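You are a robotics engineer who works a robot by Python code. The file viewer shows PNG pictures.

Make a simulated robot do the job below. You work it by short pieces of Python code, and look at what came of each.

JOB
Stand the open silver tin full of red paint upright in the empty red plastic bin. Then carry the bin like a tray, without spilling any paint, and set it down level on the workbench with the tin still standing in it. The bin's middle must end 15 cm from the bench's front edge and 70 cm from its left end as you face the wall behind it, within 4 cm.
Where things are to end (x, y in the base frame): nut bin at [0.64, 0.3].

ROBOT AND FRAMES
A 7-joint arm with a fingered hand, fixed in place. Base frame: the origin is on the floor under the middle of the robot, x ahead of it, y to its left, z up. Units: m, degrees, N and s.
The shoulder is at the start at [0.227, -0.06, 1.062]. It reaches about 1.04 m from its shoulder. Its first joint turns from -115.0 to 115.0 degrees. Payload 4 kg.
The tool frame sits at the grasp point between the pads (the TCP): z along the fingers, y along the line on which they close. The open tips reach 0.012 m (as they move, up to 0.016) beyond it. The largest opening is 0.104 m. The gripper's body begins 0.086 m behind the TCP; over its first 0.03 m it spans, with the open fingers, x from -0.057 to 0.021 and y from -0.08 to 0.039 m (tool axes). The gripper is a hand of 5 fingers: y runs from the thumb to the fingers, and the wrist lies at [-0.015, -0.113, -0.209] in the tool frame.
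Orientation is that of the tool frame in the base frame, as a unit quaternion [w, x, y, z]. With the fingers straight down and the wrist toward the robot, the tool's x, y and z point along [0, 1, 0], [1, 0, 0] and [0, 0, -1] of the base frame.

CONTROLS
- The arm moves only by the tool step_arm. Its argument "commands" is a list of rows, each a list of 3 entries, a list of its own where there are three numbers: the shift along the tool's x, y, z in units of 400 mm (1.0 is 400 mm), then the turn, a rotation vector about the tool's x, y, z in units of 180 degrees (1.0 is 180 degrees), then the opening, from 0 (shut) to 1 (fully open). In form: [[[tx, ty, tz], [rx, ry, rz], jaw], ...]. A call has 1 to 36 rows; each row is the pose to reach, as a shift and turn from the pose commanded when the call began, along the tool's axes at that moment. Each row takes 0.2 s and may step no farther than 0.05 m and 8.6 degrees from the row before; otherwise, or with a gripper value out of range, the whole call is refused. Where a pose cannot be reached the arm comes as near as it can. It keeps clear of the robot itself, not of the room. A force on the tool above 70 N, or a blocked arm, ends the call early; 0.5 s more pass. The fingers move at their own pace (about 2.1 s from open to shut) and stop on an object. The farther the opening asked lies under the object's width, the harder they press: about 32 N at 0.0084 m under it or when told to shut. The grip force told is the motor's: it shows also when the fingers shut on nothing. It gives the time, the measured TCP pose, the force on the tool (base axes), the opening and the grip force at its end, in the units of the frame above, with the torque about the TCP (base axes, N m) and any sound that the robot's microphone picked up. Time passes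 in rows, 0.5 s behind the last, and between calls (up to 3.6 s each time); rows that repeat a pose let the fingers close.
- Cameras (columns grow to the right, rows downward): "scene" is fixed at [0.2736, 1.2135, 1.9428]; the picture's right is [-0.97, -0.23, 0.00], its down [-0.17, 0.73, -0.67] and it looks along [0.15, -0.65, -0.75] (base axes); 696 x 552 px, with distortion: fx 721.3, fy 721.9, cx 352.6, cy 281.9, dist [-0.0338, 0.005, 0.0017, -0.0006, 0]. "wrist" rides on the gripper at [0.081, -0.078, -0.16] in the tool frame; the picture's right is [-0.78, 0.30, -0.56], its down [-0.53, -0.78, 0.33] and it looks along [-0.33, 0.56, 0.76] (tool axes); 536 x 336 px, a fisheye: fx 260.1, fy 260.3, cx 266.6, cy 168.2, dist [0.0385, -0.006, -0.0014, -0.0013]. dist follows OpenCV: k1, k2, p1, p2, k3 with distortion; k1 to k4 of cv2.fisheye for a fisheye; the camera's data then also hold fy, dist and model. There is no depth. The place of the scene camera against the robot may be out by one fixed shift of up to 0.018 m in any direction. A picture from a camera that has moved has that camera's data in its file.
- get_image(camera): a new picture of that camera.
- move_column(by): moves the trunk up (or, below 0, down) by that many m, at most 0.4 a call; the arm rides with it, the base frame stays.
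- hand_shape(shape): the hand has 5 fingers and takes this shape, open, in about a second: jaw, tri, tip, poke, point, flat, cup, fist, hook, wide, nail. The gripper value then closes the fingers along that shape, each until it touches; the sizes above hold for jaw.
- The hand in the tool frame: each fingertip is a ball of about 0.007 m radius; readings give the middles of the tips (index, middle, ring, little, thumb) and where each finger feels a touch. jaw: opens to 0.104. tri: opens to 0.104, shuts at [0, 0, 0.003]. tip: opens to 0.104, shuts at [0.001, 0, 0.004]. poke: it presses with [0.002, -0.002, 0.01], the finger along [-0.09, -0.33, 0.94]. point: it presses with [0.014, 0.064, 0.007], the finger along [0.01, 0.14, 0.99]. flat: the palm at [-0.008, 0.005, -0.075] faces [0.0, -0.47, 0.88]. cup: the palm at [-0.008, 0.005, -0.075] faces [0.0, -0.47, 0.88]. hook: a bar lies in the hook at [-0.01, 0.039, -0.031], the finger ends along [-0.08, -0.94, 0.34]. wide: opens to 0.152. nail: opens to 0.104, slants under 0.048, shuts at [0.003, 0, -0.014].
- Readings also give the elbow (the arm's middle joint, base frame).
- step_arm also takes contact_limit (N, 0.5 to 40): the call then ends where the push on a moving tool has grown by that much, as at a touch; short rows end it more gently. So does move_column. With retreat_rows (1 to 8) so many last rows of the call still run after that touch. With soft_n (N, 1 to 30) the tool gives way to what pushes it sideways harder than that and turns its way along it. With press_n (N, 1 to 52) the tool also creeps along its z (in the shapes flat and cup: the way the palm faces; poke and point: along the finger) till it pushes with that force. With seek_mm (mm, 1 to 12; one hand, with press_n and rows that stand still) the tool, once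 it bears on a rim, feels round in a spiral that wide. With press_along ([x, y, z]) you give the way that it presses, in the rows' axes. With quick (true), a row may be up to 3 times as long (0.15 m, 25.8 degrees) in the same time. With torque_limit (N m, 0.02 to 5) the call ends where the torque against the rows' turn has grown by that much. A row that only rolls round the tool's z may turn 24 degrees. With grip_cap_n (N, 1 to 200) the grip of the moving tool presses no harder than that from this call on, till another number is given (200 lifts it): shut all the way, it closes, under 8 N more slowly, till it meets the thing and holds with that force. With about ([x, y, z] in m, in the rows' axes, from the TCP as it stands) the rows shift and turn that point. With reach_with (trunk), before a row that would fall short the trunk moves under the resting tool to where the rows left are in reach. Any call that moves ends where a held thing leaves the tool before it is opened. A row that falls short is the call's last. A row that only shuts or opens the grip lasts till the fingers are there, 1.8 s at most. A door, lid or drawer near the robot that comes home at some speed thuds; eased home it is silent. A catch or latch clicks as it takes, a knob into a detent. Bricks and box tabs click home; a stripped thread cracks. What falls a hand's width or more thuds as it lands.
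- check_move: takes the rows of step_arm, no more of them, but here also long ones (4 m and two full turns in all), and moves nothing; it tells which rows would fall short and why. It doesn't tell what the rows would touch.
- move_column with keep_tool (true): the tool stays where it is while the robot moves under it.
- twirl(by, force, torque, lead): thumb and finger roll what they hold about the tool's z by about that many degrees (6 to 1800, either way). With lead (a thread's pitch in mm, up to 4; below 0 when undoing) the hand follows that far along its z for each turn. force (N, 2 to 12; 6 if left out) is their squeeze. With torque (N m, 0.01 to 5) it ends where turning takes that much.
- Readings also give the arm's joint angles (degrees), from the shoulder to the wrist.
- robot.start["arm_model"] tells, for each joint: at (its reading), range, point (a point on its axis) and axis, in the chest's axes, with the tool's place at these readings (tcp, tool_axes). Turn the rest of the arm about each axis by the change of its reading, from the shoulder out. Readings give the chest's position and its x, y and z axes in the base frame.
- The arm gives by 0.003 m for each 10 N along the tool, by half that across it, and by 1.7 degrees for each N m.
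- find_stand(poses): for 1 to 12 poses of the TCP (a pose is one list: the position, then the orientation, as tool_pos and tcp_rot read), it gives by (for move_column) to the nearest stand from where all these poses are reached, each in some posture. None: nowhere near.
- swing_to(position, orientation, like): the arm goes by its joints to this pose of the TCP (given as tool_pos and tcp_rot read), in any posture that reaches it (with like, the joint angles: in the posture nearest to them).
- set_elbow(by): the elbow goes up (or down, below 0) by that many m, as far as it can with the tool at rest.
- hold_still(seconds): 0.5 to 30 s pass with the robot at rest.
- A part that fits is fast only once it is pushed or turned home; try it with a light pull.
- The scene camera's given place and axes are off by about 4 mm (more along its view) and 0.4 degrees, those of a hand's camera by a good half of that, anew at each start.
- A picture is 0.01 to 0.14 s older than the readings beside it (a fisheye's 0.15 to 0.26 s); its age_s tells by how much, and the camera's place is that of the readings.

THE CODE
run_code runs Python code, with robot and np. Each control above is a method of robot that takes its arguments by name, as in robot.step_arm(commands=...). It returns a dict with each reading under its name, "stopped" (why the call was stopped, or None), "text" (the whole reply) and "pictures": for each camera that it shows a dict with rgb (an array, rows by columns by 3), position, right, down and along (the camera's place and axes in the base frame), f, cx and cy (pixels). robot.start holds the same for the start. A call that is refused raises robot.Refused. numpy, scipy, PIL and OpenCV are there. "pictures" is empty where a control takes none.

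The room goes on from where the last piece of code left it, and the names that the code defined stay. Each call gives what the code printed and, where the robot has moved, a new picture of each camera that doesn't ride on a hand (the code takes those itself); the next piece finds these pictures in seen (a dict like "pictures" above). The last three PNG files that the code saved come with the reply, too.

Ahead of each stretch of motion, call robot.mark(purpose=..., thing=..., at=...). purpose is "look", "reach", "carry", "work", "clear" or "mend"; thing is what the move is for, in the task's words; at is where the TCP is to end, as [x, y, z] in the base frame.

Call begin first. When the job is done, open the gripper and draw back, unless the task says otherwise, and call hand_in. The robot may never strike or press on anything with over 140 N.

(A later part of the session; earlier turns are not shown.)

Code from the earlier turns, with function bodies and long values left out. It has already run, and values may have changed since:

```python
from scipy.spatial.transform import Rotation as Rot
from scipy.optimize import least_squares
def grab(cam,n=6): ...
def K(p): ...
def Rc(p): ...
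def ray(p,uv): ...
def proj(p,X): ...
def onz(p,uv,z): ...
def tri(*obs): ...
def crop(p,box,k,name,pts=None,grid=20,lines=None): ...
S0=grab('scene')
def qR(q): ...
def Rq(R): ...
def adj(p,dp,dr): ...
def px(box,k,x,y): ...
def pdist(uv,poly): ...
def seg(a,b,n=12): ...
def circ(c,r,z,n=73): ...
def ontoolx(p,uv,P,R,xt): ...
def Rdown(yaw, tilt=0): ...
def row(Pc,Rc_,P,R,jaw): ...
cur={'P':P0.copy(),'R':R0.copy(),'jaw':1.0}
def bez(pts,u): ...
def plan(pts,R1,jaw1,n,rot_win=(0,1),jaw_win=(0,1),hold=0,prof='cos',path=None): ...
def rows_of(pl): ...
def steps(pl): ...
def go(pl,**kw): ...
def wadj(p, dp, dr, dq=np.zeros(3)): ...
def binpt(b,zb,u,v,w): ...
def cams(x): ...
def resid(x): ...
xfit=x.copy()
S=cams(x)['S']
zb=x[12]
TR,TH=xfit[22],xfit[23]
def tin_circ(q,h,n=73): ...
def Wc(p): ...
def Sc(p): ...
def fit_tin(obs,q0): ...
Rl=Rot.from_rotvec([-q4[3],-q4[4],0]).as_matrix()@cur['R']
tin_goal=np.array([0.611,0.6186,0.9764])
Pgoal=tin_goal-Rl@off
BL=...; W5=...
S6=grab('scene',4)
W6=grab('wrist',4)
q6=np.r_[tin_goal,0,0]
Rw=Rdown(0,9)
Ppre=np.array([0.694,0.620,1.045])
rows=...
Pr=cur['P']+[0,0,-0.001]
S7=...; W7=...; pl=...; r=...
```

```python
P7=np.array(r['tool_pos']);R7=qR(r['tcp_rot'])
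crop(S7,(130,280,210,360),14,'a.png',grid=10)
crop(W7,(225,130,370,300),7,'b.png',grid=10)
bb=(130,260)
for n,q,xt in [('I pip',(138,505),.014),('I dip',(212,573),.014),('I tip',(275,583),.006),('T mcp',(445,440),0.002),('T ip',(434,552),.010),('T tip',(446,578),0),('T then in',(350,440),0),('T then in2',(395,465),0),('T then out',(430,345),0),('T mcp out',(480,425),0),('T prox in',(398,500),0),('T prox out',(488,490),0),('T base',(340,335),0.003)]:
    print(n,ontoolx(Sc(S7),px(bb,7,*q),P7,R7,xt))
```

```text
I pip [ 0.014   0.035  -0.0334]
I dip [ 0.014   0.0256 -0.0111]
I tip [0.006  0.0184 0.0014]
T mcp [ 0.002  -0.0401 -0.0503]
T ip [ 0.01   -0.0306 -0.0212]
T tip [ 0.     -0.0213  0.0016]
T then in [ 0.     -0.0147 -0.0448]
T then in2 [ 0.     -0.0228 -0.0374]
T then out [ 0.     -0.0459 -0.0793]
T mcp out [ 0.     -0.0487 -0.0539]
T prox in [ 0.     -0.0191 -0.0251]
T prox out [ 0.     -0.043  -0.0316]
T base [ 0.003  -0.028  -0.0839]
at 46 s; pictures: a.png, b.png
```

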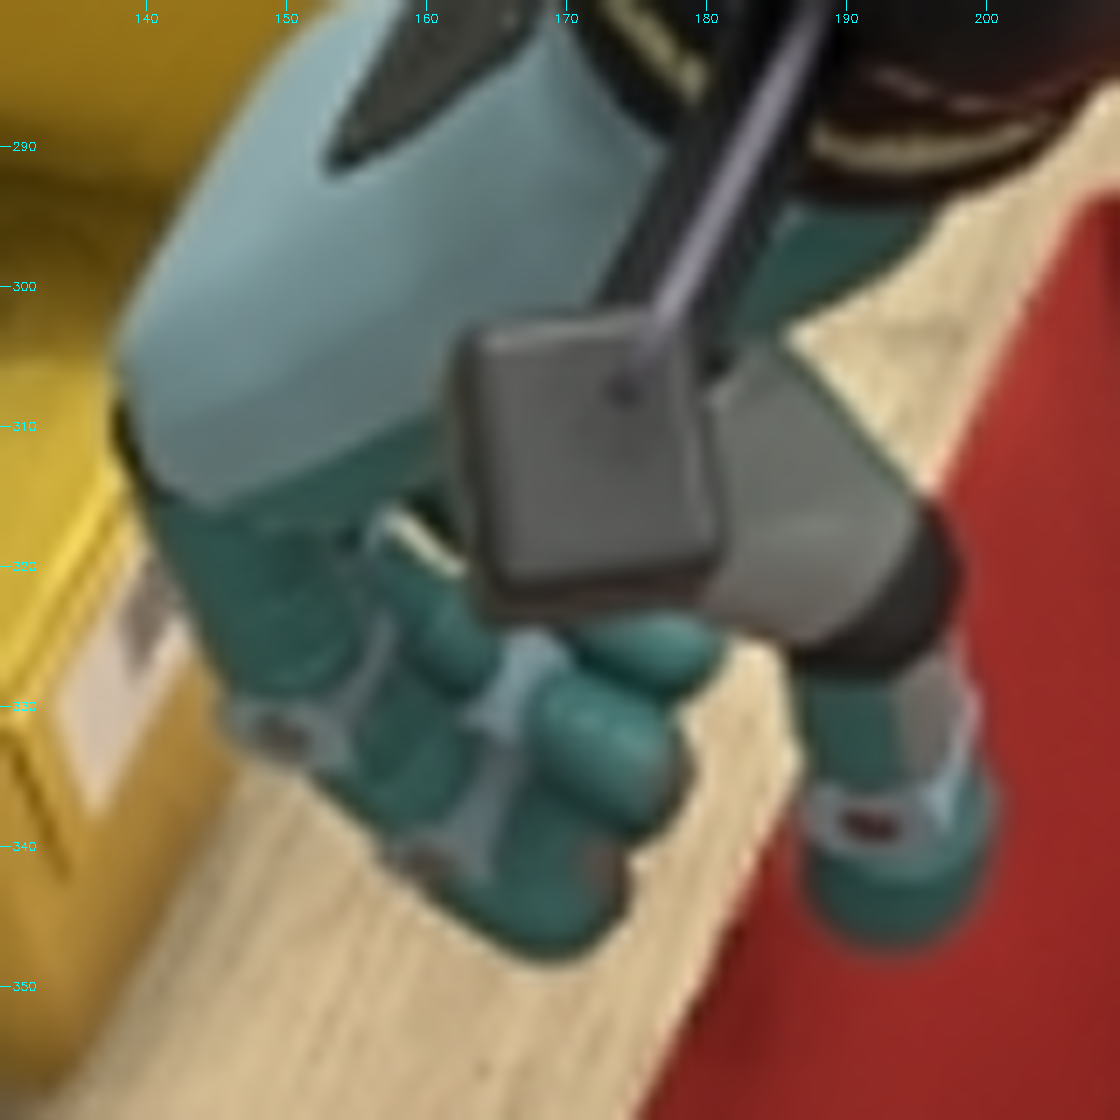

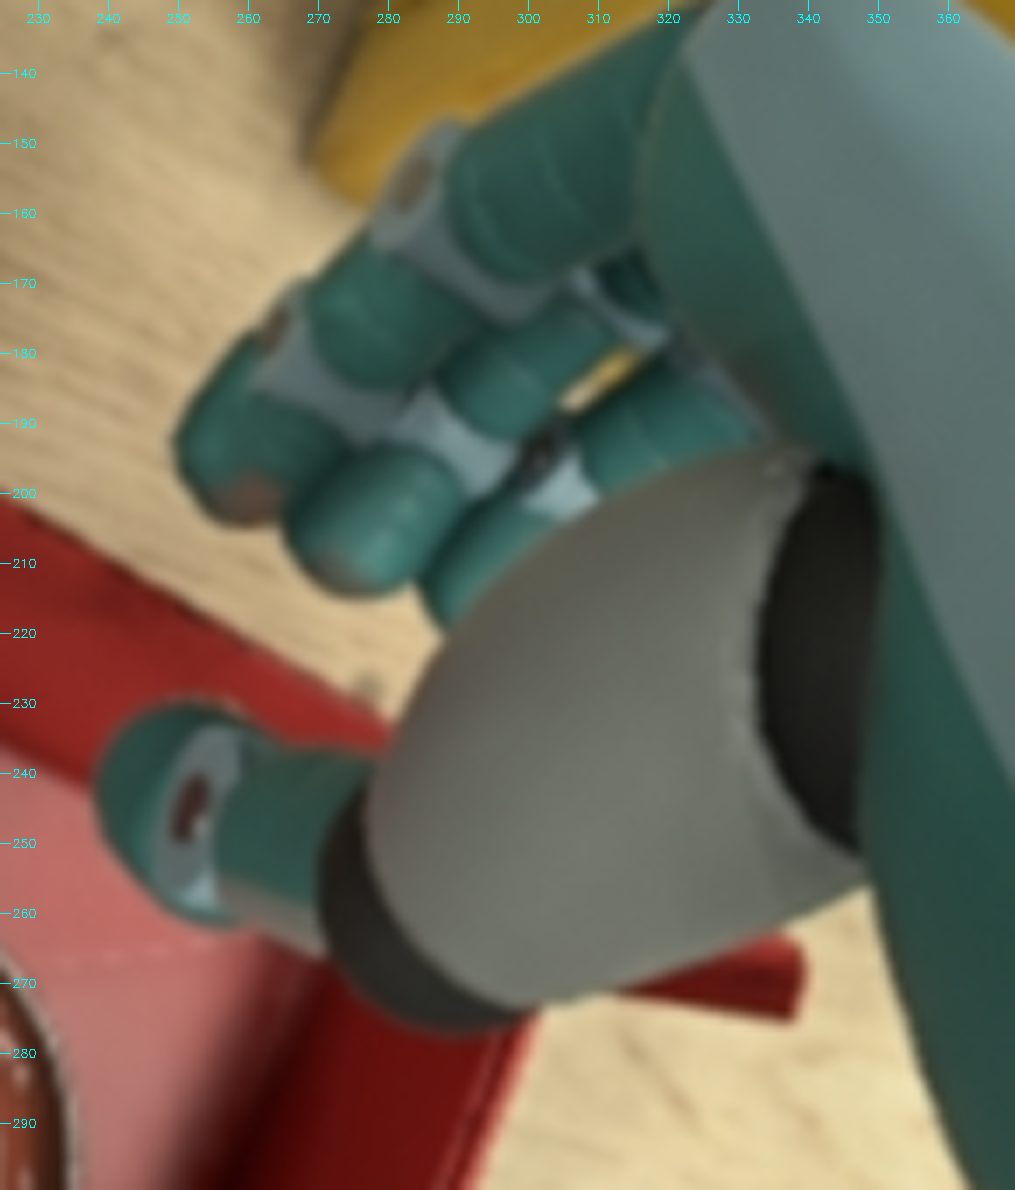

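```python
cur['P']=P7.copy()
def Rgrip(t,roll=10): return Rot.from_rotvec([np.radians(roll),0,0]).as_matrix()@Rdown(0,t)
Pg=np.array([0.694,0.623,0.961])
pl=plan([(0.697,0.621,1.03),(0.695,0.623,1.0),Pg],Rgrip(11),0.095,16,rot_win=(0,.7),jaw_win=(0,.15))
rows=rows_of(pl)+[row(cur['P'],cur['R'],p,R_,0) for p,R_ in [((.6925,.623,.961),Rgrip(20)),((.6925,.623,1.01),Rgrip(26)),((.711,.30,1.01),Rgrip(26)),((.711,.30,.961),Rgrip(20))]]
ck=robot.check_move(commands=rows);print(ck['text'])
if ck['text'].startswith('every row'):
    robot.mark(purpose='reach',thing='red plastic bin',at=list(map(float,Pg)))
    r=go(pl,contact_limit=5)
    S8=grab('scene',4);W8=grab('wrist',4)
    crop(W8,(60,60,400,336),3,'a.png',grid=20,lines=[proj(Wc(W8),tin_circ(q6,h)) for h in (0,)]+BL(Wc(W8)))
    crop(S8,(130,280,290,440),7,'b.png',grid=10)
```

```text
every row is in reach
fingertips at the last pose, as now bent (base frame): [[0.726, 0.308, 0.954], [0.726, 0.291, 0.951], [0.728, 0.275, 0.951], [0.733, 0.257, 0.959], [0.693, 0.3, 0.965]]
max step (np.float64(0.00796205324263757), np.float64(1.4249569459344902))
time_s: 54.8
tool_pos: [0.6945, 0.6224, 0.9631]
tcp_rot: [-0.127, 0.697, 0.706, -0.01]
force: [-0.2, 0.6, 0.1]
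ft_torque: [0.01, 0.0, 0.01]
finger_gap: 0.0138
finger_force: 0.1
shape: wide
fingertips: [[0.0059, 0.014, 0.0043], [-0.0112, 0.0138, 0.0029], [-0.0272, 0.0148, -0.0003], [-0.0421, 0.0172, -0.0115], [0.0001, -0.0147, 0.0024]]
joint angles: [-71.3, 59.6, -33.7, 52.3, 15.0, 50.9, 53.5]
elbow: [0.3705, 0.2989, 1.2514]
joints allow a turn about the tool's z of: [20.0, -110.0]
trunk travel left (down, up): [-0.597, 0.313]
chest position: [0.2273, 0.0015, 1.0622]
chest axes: [[1.0, 0.0, -0.0009], [0.0, 1.0, -0.001], [0.0009, 0.001, 1.0]]
cmd [0.694 0.623 0.961] rot err deg [-0.4847  0.1691 -0.1686]
at 58 s; pictures: scene, a.png, b.png
```

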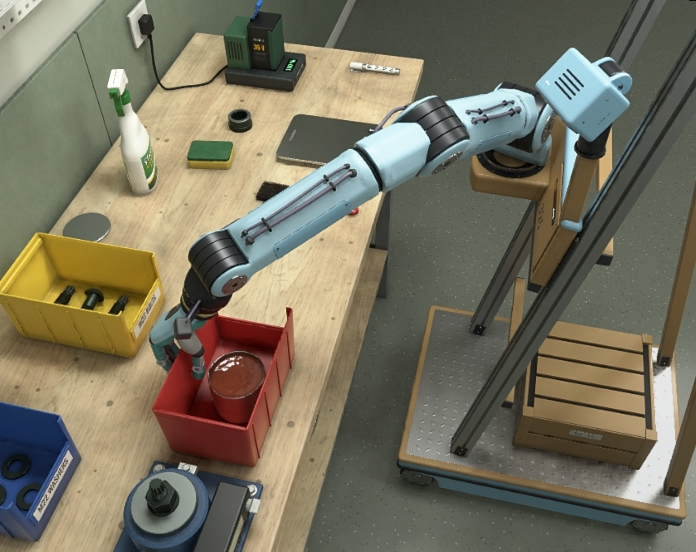

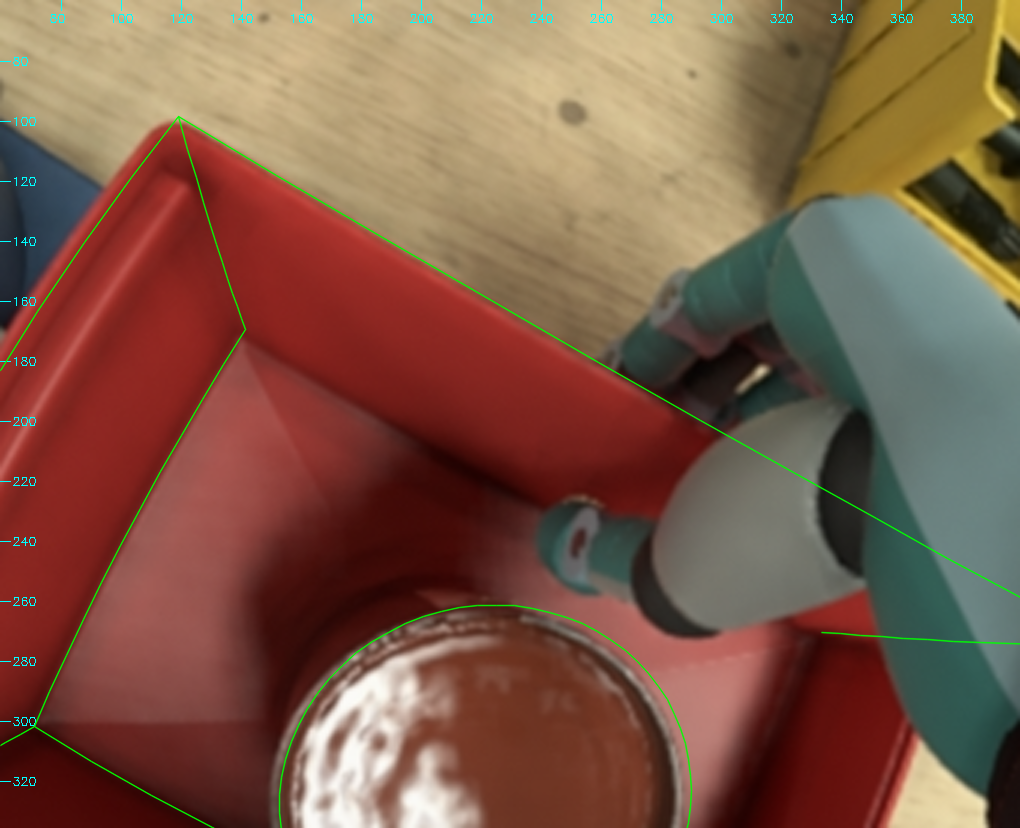

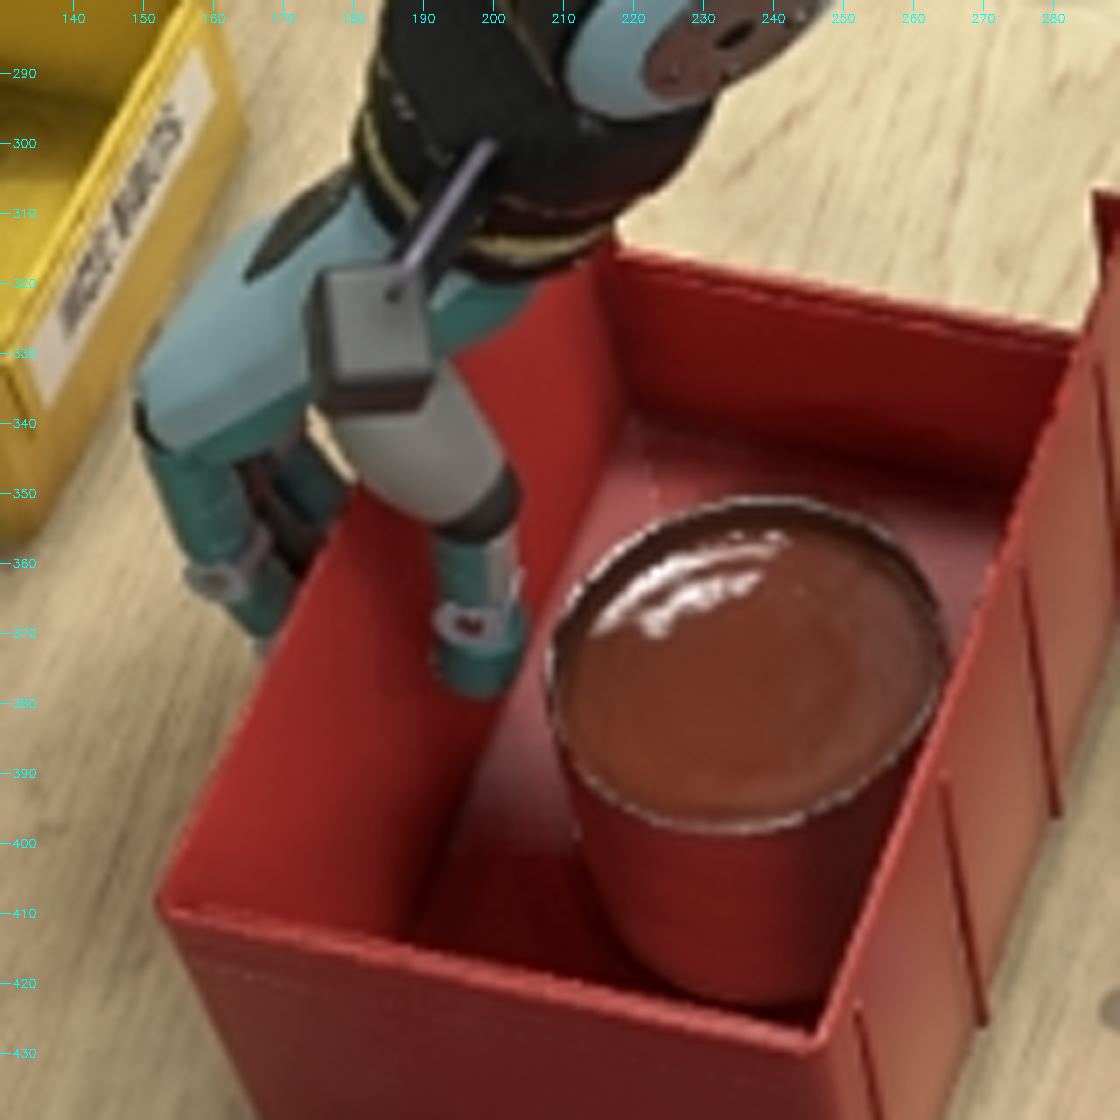

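```python
robot.mark(purpose='reach',thing='red plastic bin',at=[0.693,0.623,0.960])
Pg2=np.array([0.6927,0.623,0.958])
pl=plan([Pg2],Rgrip(12),0.05,3)
pl+=[(Pg2,Rgrip(12),0.0)]*5
r=go(pl)
S9=grab('scene',4);W9=grab('wrist',4)
crop(W9,(60,60,400,336),3,'a.png',grid=20,lines=[proj(Wc(W9),tin_circ(q6,h)) for h in (0,)]+BL(Wc(W9)))
crop(S9,(130,280,310,480),5,'b.png',grid=10,lines=BL(Sc(S9)))
```

```text
max step (np.float64(0.0016347782724271034), np.float64(0.5000000000000008))
time_s: 60.6
tool_pos: [0.6919, 0.6236, 0.9594]
tcp_rot: [-0.135, 0.694, 0.707, -0.013]
force: [-0.5, 0.3, -0.7]
mean force: [-1.21, -0.2, -0.08]
ft_torque: [0.03, -0.11, 0.12]
finger_gap: 0.0048
finger_force: 32.1
shape: wide
fingertips: [[0.0064, 0.0076, 0.003], [-0.0098, 0.0074, 0.0022], [-0.0281, 0.0072, 0.0007], [-0.0417, 0.0077, -0.0122], [0.0011, -0.0046, 0.0012]]
touch: [[0.0065, 0.0023, 0.0023], [-0.0105, 0.0026, 0.0043], [-0.0281, 0.0034, 0.0016], -, [0.001, -0.0001, 0.0]]
joint angles: [-70.9, 59.5, -32.9, 52.5, 15.5, 50.7, 52.9]
elbow: [0.3728, 0.2951, 1.2489]
joints allow a turn about the tool's z of: [20.0, -110.0]
trunk travel left (down, up): [-0.597, 0.313]
chest position: [0.2274, 0.0016, 1.0622]
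chest axes: [[1.0, 0.0, -0.0009], [0.0, 1.0, -0.001], [0.0009, 0.001, 1.0]]
cmd [0.6927 0.623  0.958 ] rot err deg [-0.0455  0.0589  0.0195]
at 64 s; pictures: scene, a.png, b.png
```

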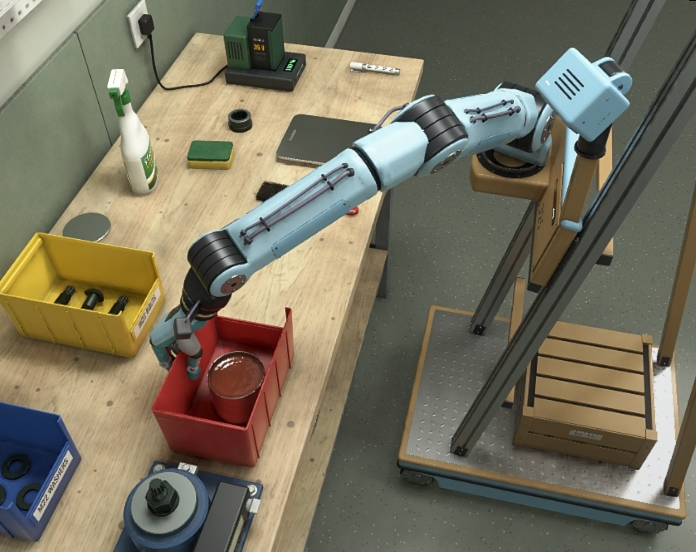

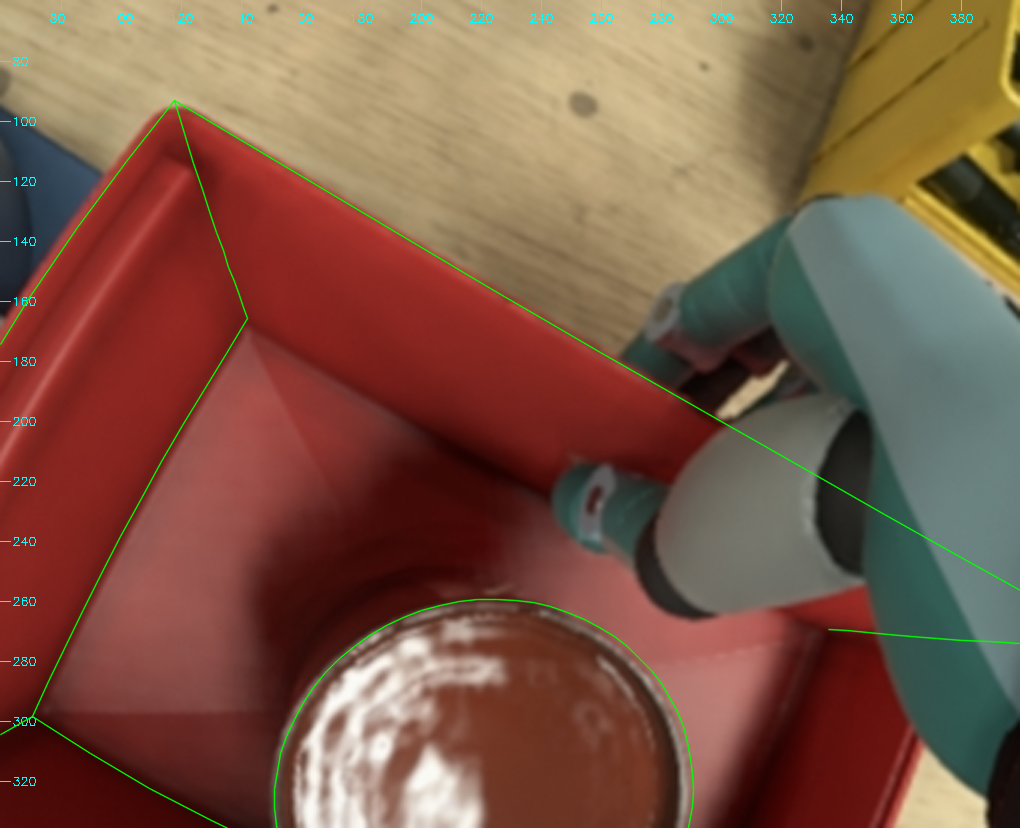

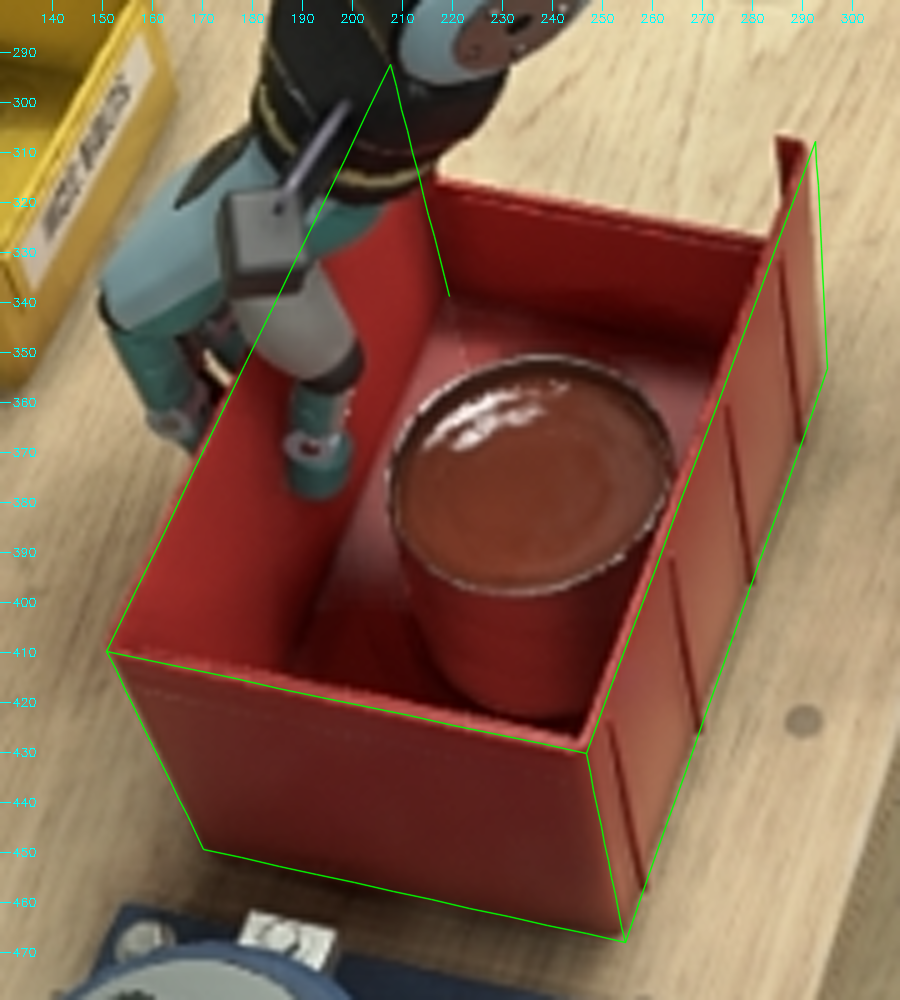

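```python
robot.mark(purpose='carry',thing='red plastic bin with the tin in it',at=[0.711,0.305,0.959])
pl=plan([Pg2+[0,0,0.013]],Rgrip(16),0.0,9,hold=3)
r=go(pl)
S10=grab('scene',4);W10=grab('wrist',4)
crop(W10,(60,60,400,336),3,'a.png',grid=20,lines=BL(Wc(W10)))
crop(S10,(130,280,310,480),5,'b.png',grid=10,lines=BL(Sc(S10)))
```

```text
max step (np.float64(0.002257426309670074), np.float64(0.6945927106677235))
time_s: 66.6
tool_pos: [0.6939, 0.6237, 0.9707]
tcp_rot: [-0.153, 0.69, 0.707, -0.033]
force: [0.2, -0.4, -9.1]
mean force: [-0.05, -0.25, -8.89]
ft_torque: [-0.06, -0.69, 0.0]
finger_gap: 0.0045
finger_force: 31.6
shape: wide
fingertips: [[0.0062, 0.0087, 0.0026], [-0.0092, 0.0091, 0.0031], [-0.0286, 0.007, -0.0004], [-0.0417, 0.0077, -0.0122], [0.0011, -0.0046, 0.0012]]
touch: [[0.0062, 0.0051, 0.0035], [-0.009, 0.0052, 0.0074], [-0.0275, 0.0018, 0.0025], -, [0.0007, -0.0004, 0.0001]]
joint angles: [-68.5, 59.8, -31.0, 48.6, 16.5, 55.2, 51.3]
elbow: [0.3853, 0.2902, 1.2478]
joints allow a turn about the tool's z of: [20.0, -110.0]
trunk travel left (down, up): [-0.597, 0.313]
chest position: [0.2276, 0.0019, 1.0621]
chest axes: [[1.0, 0.0, -0.0012], [0.0, 1.0, -0.0013], [0.0012, 0.0013, 1.0]]
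cmd [0.6927 0.623  0.971 ] rot err deg [-0.1694 -0.8269 -0.0615]
at 70 s; pictures: scene, a.png, b.png
```

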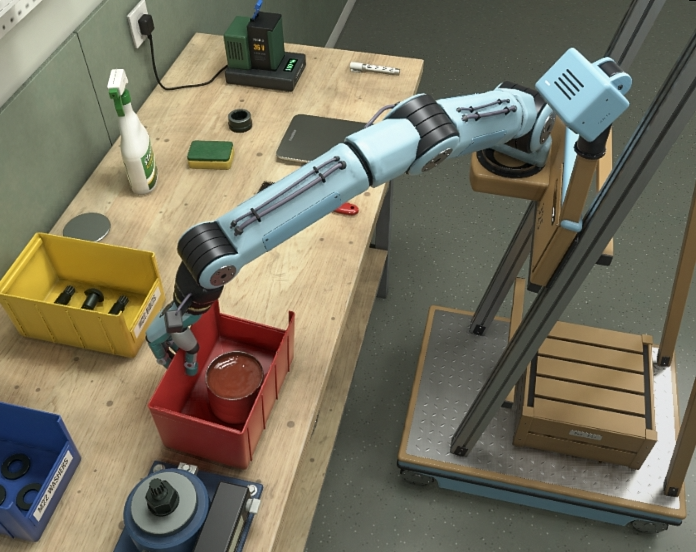

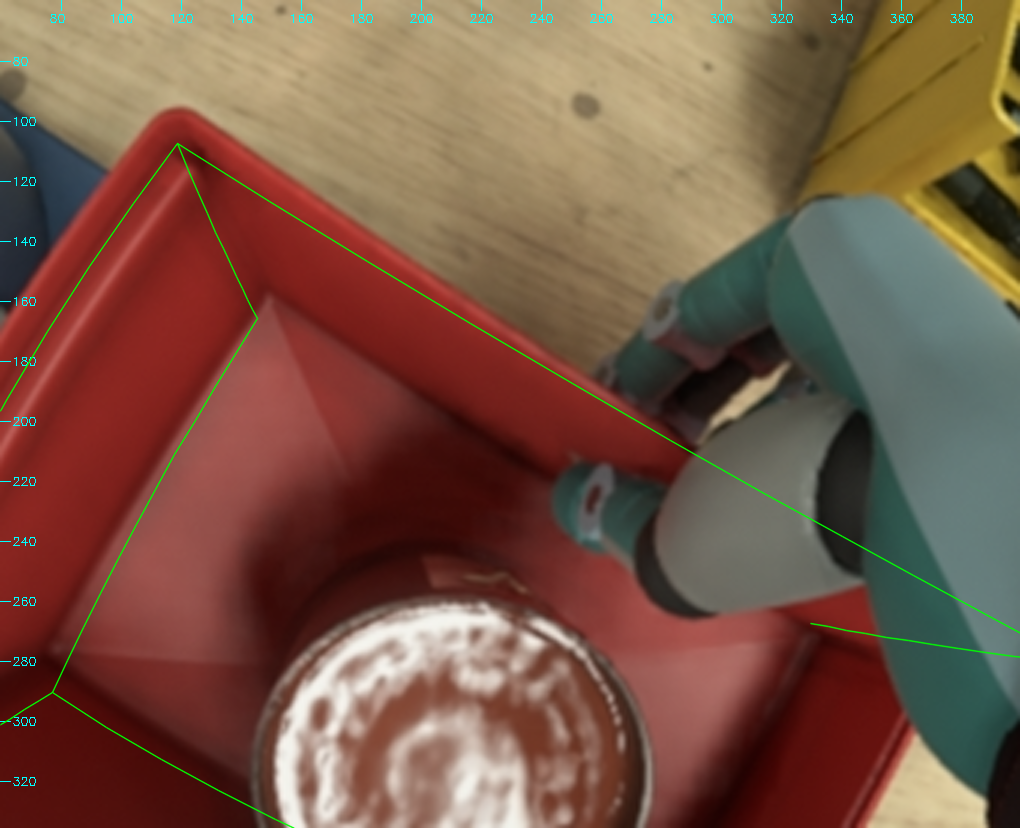

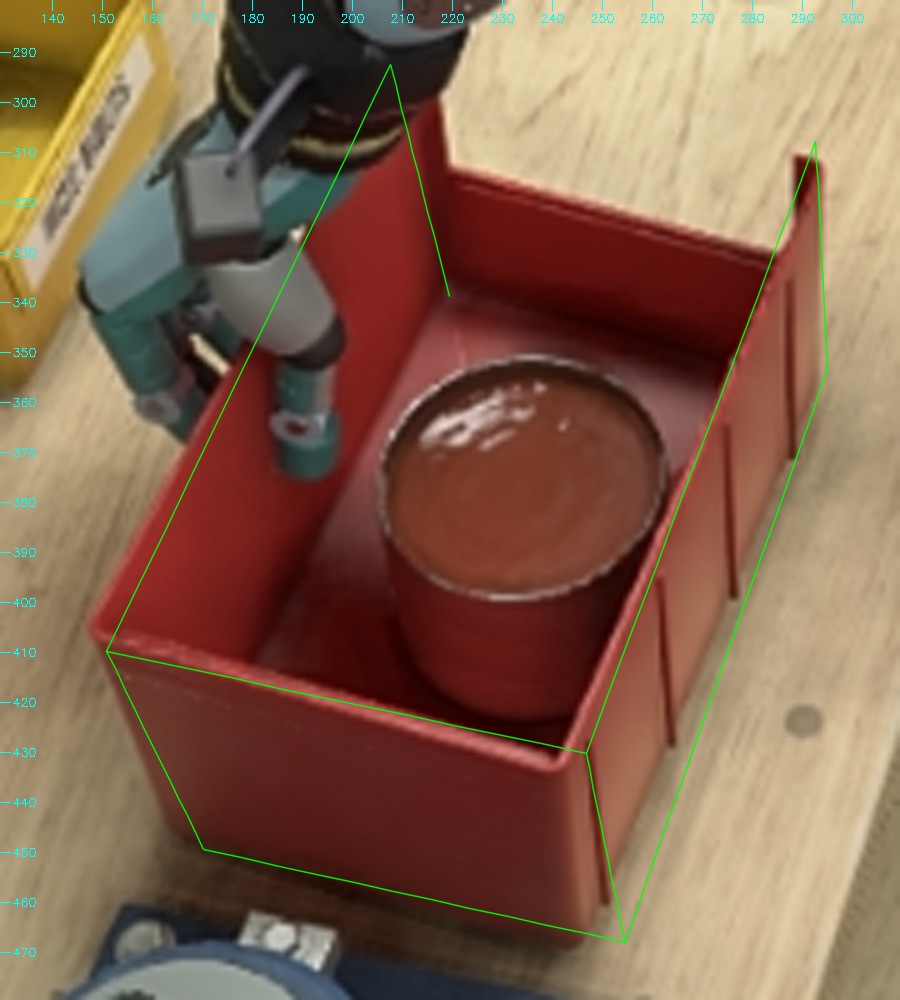

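```python
from scipy.ndimage import map_coordinates, gaussian_filter1d
bdim=np.r_[0,0,0,xfit[16:20]]
def bloc(u,v,w): return binpt(bdim,0,u,v,w)
def bworld(q,X): return np.atleast_2d(X)@Rot.from_rotvec(q[3:]).as_matrix().T+q[:3]
LW=0.55
EDG={'far':((1,-1,1),(1,1,1)),'rear':((1,1,1),(-1,1,1)),'near':((-1,-1,1),(-1,1,1)),'rearbot':((1,1,0),(-1,1,0)),'nearbot':((-1,-1,0),(-1,1,0)),'v_fr':((1,1,0),(1,1,1)),'v_nf':((-1,-1,0),(-1,-1,1)),'low':((-1,-1,LW),(1,-1,LW)),'v_nr':((-1,1,0),(-1,1,1)),'v_ff':((1,-1,0),(1,-1,1)),'frontbot':((-1,-1,0),(1,-1,0))}
def BLq(c,q): return [proj(c,bworld(q,seg(bloc(*a),bloc(*e)))) for a,e in EDG.values()]
def fit_bin(obs,q0):
    def rs(q):
        o=[]
        for c,e,ps in obs:
            a,b_=bloc(*EDG[e][0]),bloc(*EDG[e][1]);poly=proj(c,bworld(q,seg(a-(b_-a)*.1,b_+(b_-a)*.1,20)))
            o+=[pdist(np.array(p),poly)/.6 for p in ps]
        return np.array(o)
    f=least_squares(rs,q0,x_scale=.01,loss='soft_l1');sd=np.sqrt(np.diag(np.linalg.inv(f.jac.T@f.jac)))
    cz=bworld(f.x,[bloc(u,v,0) for u in(-1,1) for v in(-1,1)])[:,2]-zb
    print('floor centre',f.x[:3],'rot deg',np.degrees(f.x[3:]),'sd',sd[:3],np.degrees(sd[3:]),'rms',np.sqrt(np.mean(f.fun**2)).round(2),'corner heights nf,nr,ff,fr',cz)
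    return f.x
def red_edges(p,c,q,spec,half=7):
    im=p['rgb'].astype(float);red=(im[...,0]-im[...,1])/(im[...,0]+im[...,1]+10)
    out=[];ctr=proj(c,bworld(q,bloc(0,0,.5)))[0]
    for e,(t0,t1) in spec.items():
        a,b_=bloc(*EDG[e][0]),bloc(*EDG[e][1]);ps=[]
        for t in np.linspace(t0,t1,7):
            u,u2=proj(c,bworld(q,[a+(b_-a)*t,a+(b_-a)*(t+.01)]));d=(u2-u)/np.linalg.norm(u2-u);n=np.array([-d[1],d[0]])
            if n@(u-ctr)<0:n=-n
            if not(half<u[0]<im.shape[1]-half and half<u[1]<im.shape[0]-half):continue
            ss=np.arange(-half,half,.1);v=np.mean([map_coordinates(red,[u[1]+k*d[1]+ss*n[1],u[0]+k*d[0]+ss*n[0]],order=1) for k in(-1,0,1)],0)
            g=gaussian_filter1d(v,6,order=1);i=g.argmin()
            if -g[i]>0.004 and 5<i<len(ss)-5: ps.append(u+ss[i]*n)
        out.append((c,e,ps))
    return out
specS={'far':(.7,.95),'rearbot':(.1,.9),'nearbot':(.05,.95),'v_fr':(.1,.9),'v_nf':(.1,.9),'low':(.2,.85)}
specW={'far':(.62,.92),'rear':(.08,.4)}
def bin_pose(Sx,Wx,q0,specS=specS,specW=specW):
    q=q0
    for half in (9,5,3):
        obs=red_edges(Sx,Sc(Sx),q,specS,half)+red_edges(Wx,Wc(Wx),q,specW,half+3)
        q=fit_bin(obs,q)
    return q,obs
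qb0=np.r_[xfit[13:15],zb,0,0,xfit[15]]
qb9,_=bin_pose(S9,W9,qb0)
qb10,obs=bin_pose(S10,W10,qb0+[.004,.002,.007,0,-.06,-.06])
crop(S10,(130,280,310,480),5,'b.png',grid=10,lines=BLq(Sc(S10),qb10),pts=[p for o in obs[:6] for p in o[2]])
crop(W10,(60,60,400,336),3,'a.png',grid=20,lines=BLq(Wc(W10),qb10))
```

```text
floor centre [0.6241 0.621  0.9004] rot deg [ 1.8888 -0.76    1.5321] sd [0.0008 0.0004 0.0004] [0.3722 0.4275 0.2176] rms 2.91 corner heights nf,nr,ff,fr [-0.0039  0.0035 -0.002   0.0054]
floor centre [0.6232 0.6211 0.9006] rot deg [ 1.8608 -0.3529  1.425 ] sd [0.0006 0.0004 0.0004] [0.3584 0.3688 0.2022] rms 2.1 corner heights nf,nr,ff,fr [-0.0032  0.0041 -0.0023  0.0051]
floor centre [0.6224 0.6211 0.9008] rot deg [ 1.732  -0.0409  1.1981] sd [0.0006 0.0003 0.0004] [0.3554 0.362  0.1876] rms 1.1 corner heights nf,nr,ff,fr [-0.0024  0.0045 -0.0022  0.0046]
floor centre [0.6285 0.625  0.9068] rot deg [ 1.5765 -3.606  -1.5667] sd [0.0008 0.0004 0.0005] [0.4715 0.433  0.2304] rms 2.64 corner heights nf,nr,ff,fr [-0.0005  0.0059  0.0083  0.0147]
floor centre [0.6278 0.6251 0.9072] rot deg [ 1.7631 -3.3295 -1.5724] sd [0.0007 0.0004 0.0005] [0.4594 0.3533 0.2235] rms 1.98 corner heights nf,nr,ff,fr [-0.0001  0.007   0.0081  0.0152]
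floor centre [0.6271 0.6251 0.9071] rot deg [ 1.535  -3.0391 -1.8195] sd [0.0006 0.0004 0.0005] [0.4882 0.3533 0.2102] rms 1.2 corner heights nf,nr,ff,fr [0.0006 0.0069 0.0081 0.0143]
at 70 s; pictures: b.png, a.png
```

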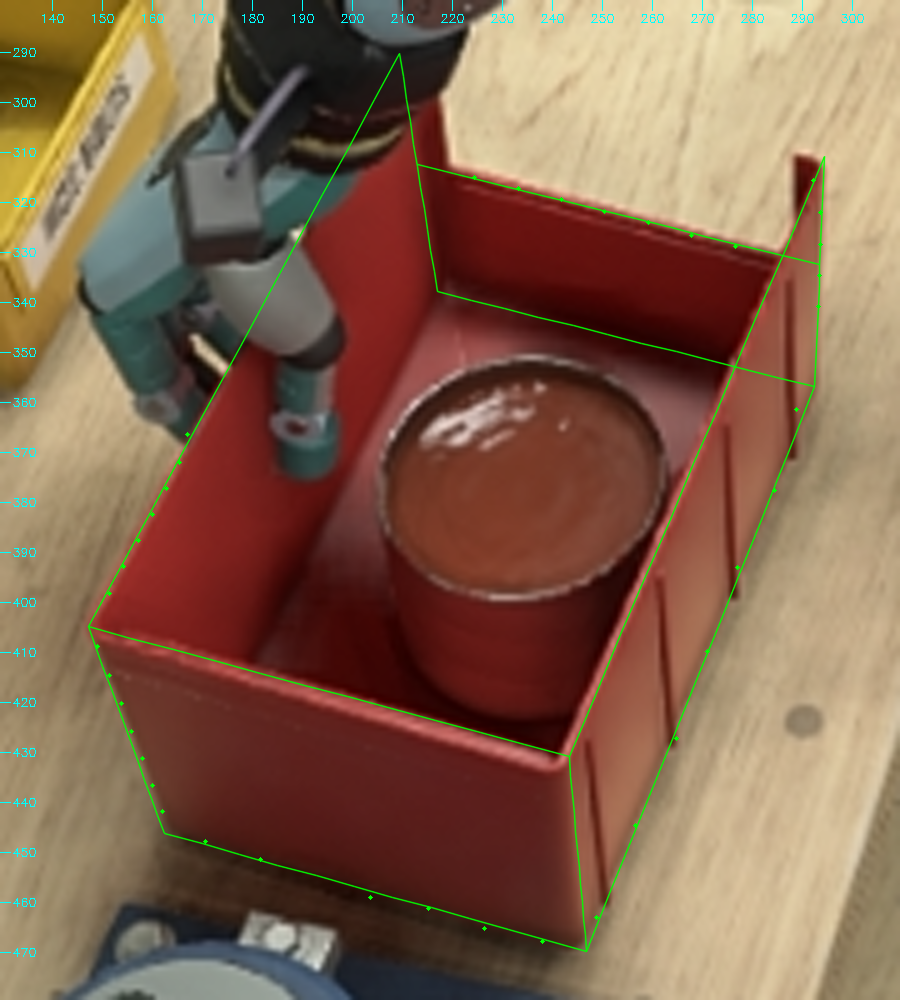

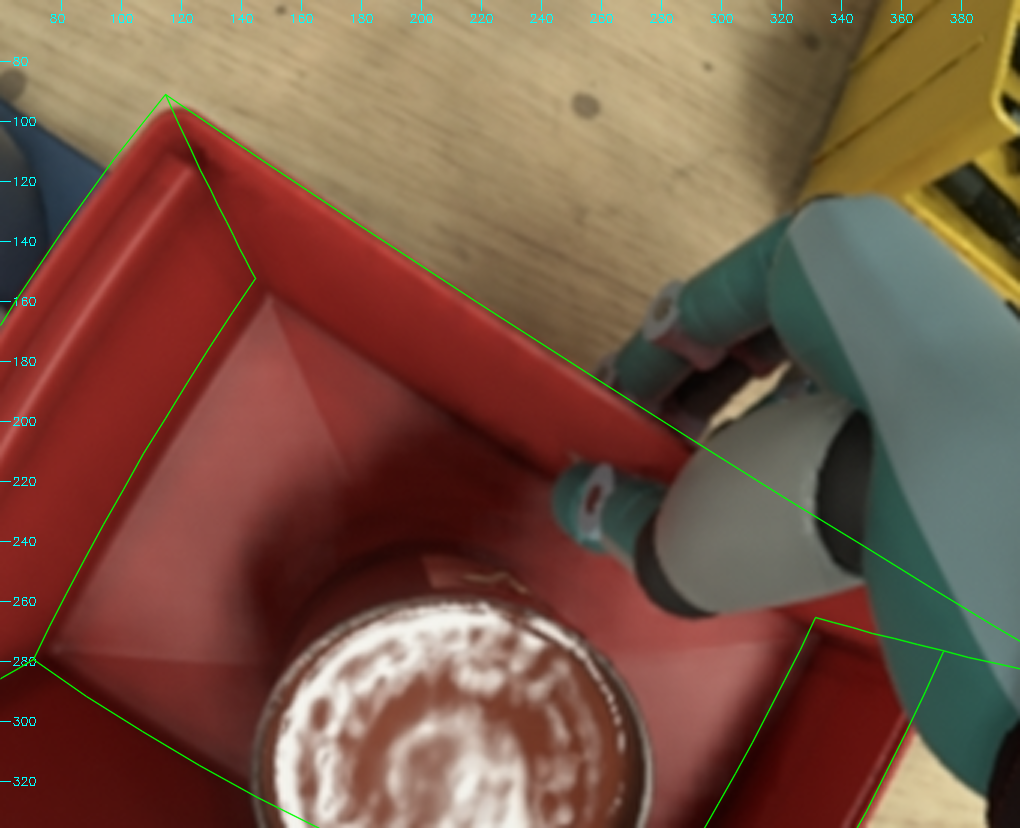

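```python
S11=grab('scene',4);W11=grab('wrist',4)
qb11,obs=bin_pose(S11,W11,qb10)
print('change',(qb11-qb10)[:3],np.degrees((qb11-qb10)[3:]))
qgoal=np.array([0.639,0.299,zb,0,0,0])
crop(S0,(170,140,400,330),5,'a.png',lines=[proj(S,bworld(qgoal,[bloc(-1,-1,0),bloc(1,-1,0),bloc(1,1,0),bloc(-1,1,0),bloc(-1,-1,0)]))])
for n,uv in [('edge1',(423.5,60)),('edge2',(300,468)),('edge3',(350,300)),('brush bristle',(256,200)),('brush ferr',(297,208)),('brush end',(357,215))]:
    print(n,onz(S,uv,zb))
```

```text
floor centre [0.6292 0.6248 0.9071] rot deg [ 1.6367 -3.9911 -1.4554] sd [0.0008 0.0004 0.0005] [0.5188 0.4267 0.2417] rms 3.25 corner heights nf,nr,ff,fr [-0.0008  0.0059  0.009   0.0157]
floor centre [0.6274 0.6251 0.9074] rot deg [ 1.734  -3.1356 -1.5626] sd [0.0006 0.0004 0.0005] [0.5077 0.3418 0.2241] rms 1.99 corner heights nf,nr,ff,fr [0.0004 0.0074 0.0081 0.0151]
floor centre [0.6267 0.6251 0.9075] rot deg [ 1.5464 -2.848  -1.8085] sd [0.0006 0.0005 0.0005] [0.5544 0.3418 0.2221] rms 1.29 corner heights nf,nr,ff,fr [0.0012 0.0074 0.0081 0.0144]
change [-0.0004 -0.      0.0003] [0.0114 0.1911 0.0111]
edge1 [ 0.4866 -0.489   0.8997]
edge2 [0.4817 0.7156 0.8997]
edge3 [0.4847 0.3641 0.8997]
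brush bristle [0.7451 0.1373 0.8997]
brush ferr [0.6525 0.1421 0.8997]
brush end [0.524  0.1349 0.8997]
at 76 s; pictures: a.png
```

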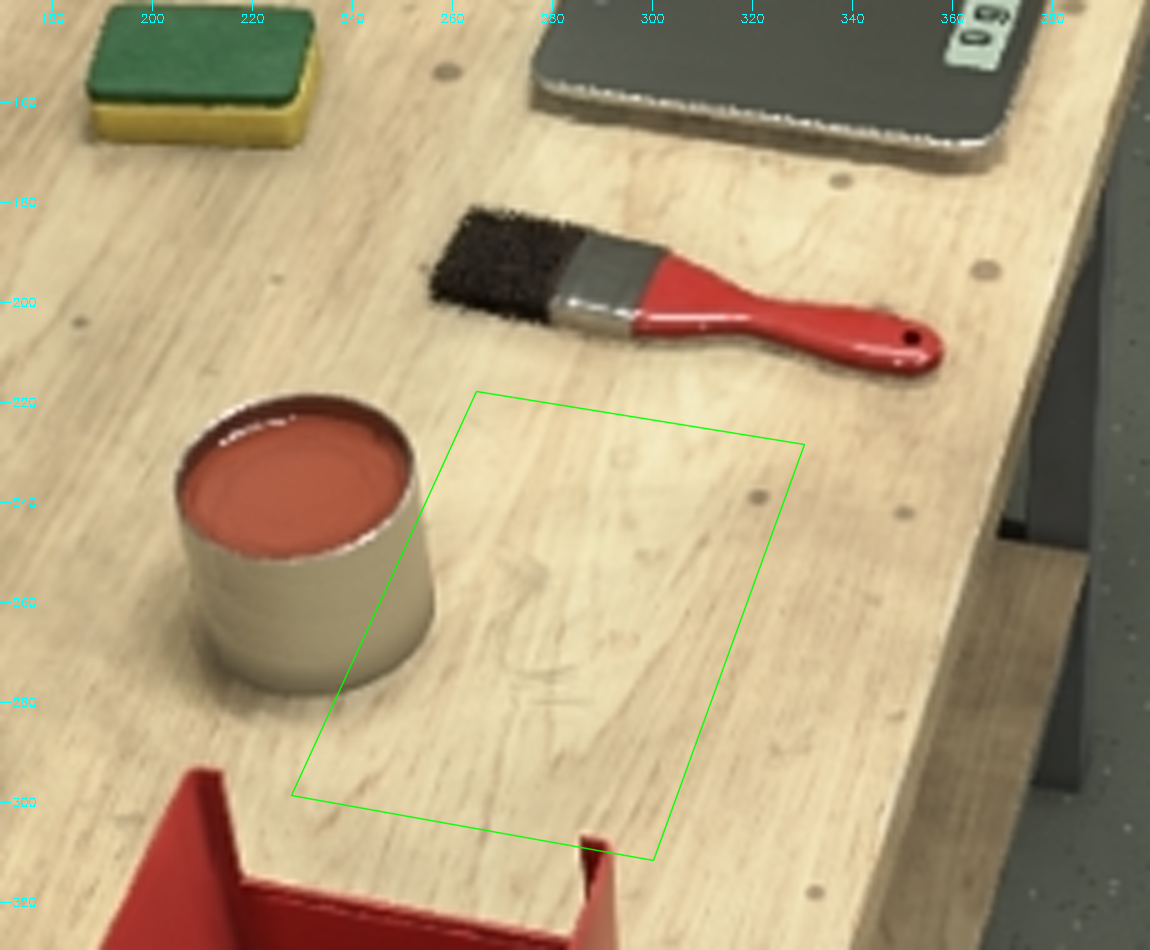

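```python
bias=qb9-qb0
qb=qb10-bias;print(qb[:3],np.degrees(qb[3:]))
offb=cur['R'].T@(qb[:3]-cur['P'])
Rb=Rot.from_rotvec(-qb[3:]).as_matrix()@cur['R']
cgoal=np.array([0.638,0.299,zb])
Pset=cgoal-Rb@offb;print('Pset',Pset)
Pend=Pset+[0,0,0.014]
Pc=cur['P']
pl=plan([Pc+[0,0,0.06],Pc+[0.002,-0.08,0.045],Pend+[0,0.08,0.04],Pend+[0,0,0.05],Pend],Rb,0.0,36,rot_win=(0.03,.3))
for P,R,j in pl[::3]: print(P,'floor height',((P+R@offb)[2]-zb).round(4))
ck=robot.check_move(commands=rows_of(pl));print(ck['text'])
if ck['text'].startswith('every row'):
    robot.mark(purpose='carry',thing='red plastic bin with the tin in it',at=list(map(float,Pset)))
    r=go(pl)
    S12=grab('scene',4);W12=grab('wrist',4)
    qe=np.r_[cgoal+[0,0,.014],0,0,0]
    crop(S12,(180,140,360,340),5,'b.png',grid=10,lines=BLq(Sc(S12),qe))
    crop(W12,(60,60,400,336),3,'a.png',grid=20,lines=BLq(Wc(W12),qe))
```

```text
[0.6264 0.6226 0.906 ] [-0.197  -2.9983 -3.0479]
Pset [0.7075 0.3028 0.9611]
[0.6927 0.623  0.9717] floor height 0.007
[0.6927 0.6217 0.9818] floor height 0.0178
[0.6932 0.6096 0.9992] floor height 0.0369
[0.6945 0.5802 1.0104] floor height 0.0492
[0.6966 0.541  1.0152] floor height 0.0541
[0.6989 0.4963 1.0168] floor height 0.0557
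[0.7014 0.4494 1.0166] floor height 0.0555
[0.7038 0.4036 1.0151] floor height 0.054
[0.7057 0.3621 1.0116] floor height 0.0505
[0.7069 0.3283 1.0046] floor height 0.0434
[0.7075 0.3075 0.991 ] floor height 0.0299
[0.7075 0.3029 0.9779] floor height 0.0167
every row is in reach
fingertips at the last pose, as now bent (base frame): [[0.714, 0.31, 0.972], [0.715, 0.294, 0.969], [0.715, 0.278, 0.968], [0.721, 0.261, 0.977], [0.703, 0.304, 0.977]]
max step (np.float64(0.015684965841926055), np.float64(0.6817033141028852))
time_s: 88.6
tool_pos: [0.7089, 0.3038, 0.9773]
tcp_rot: [-0.177, 0.668, 0.72, -0.059]
force: [-0.5, 0.0, -9.6]
ft_torque: [0.03, -0.71, 0.01]
finger_gap: 0.0047
finger_force: 31.6
shape: wide
fingertips: [[0.0062, 0.0087, 0.0026], [-0.011, 0.0083, 0.0026], [-0.027, 0.006, 0.0004], [-0.0417, 0.0077, -0.0122], [0.0011, -0.0046, 0.0012]]
touch: [[0.0059, 0.0047, 0.0045], [-0.0092, 0.003, 0.0052], [-0.0275, 0.0013, 0.0019], -, [0.0001, -0.0001, -0.0006]]
joint angles: [-52.7, 29.0, -24.1, 103.9, 21.6, 30.1, 15.6]
elbow: [0.382, 0.1188, 1.4169]
joints allow a turn about the tool's z of: [120.0, -190.0]
trunk travel left (down, up): [-0.597, 0.313]
chest position: [0.2275, 0.0006, 1.0628]
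chest axes: [[1.0, 0.0, -0.0012], [0.0, 1.0, -0.0005], [0.0012, 0.0005, 1.0]]
cmd [0.7075 0.3028 0.9751] rot err deg [-0.118   0.024   0.0741]
at 92 s; pictures: scene, b.png, a.png
```

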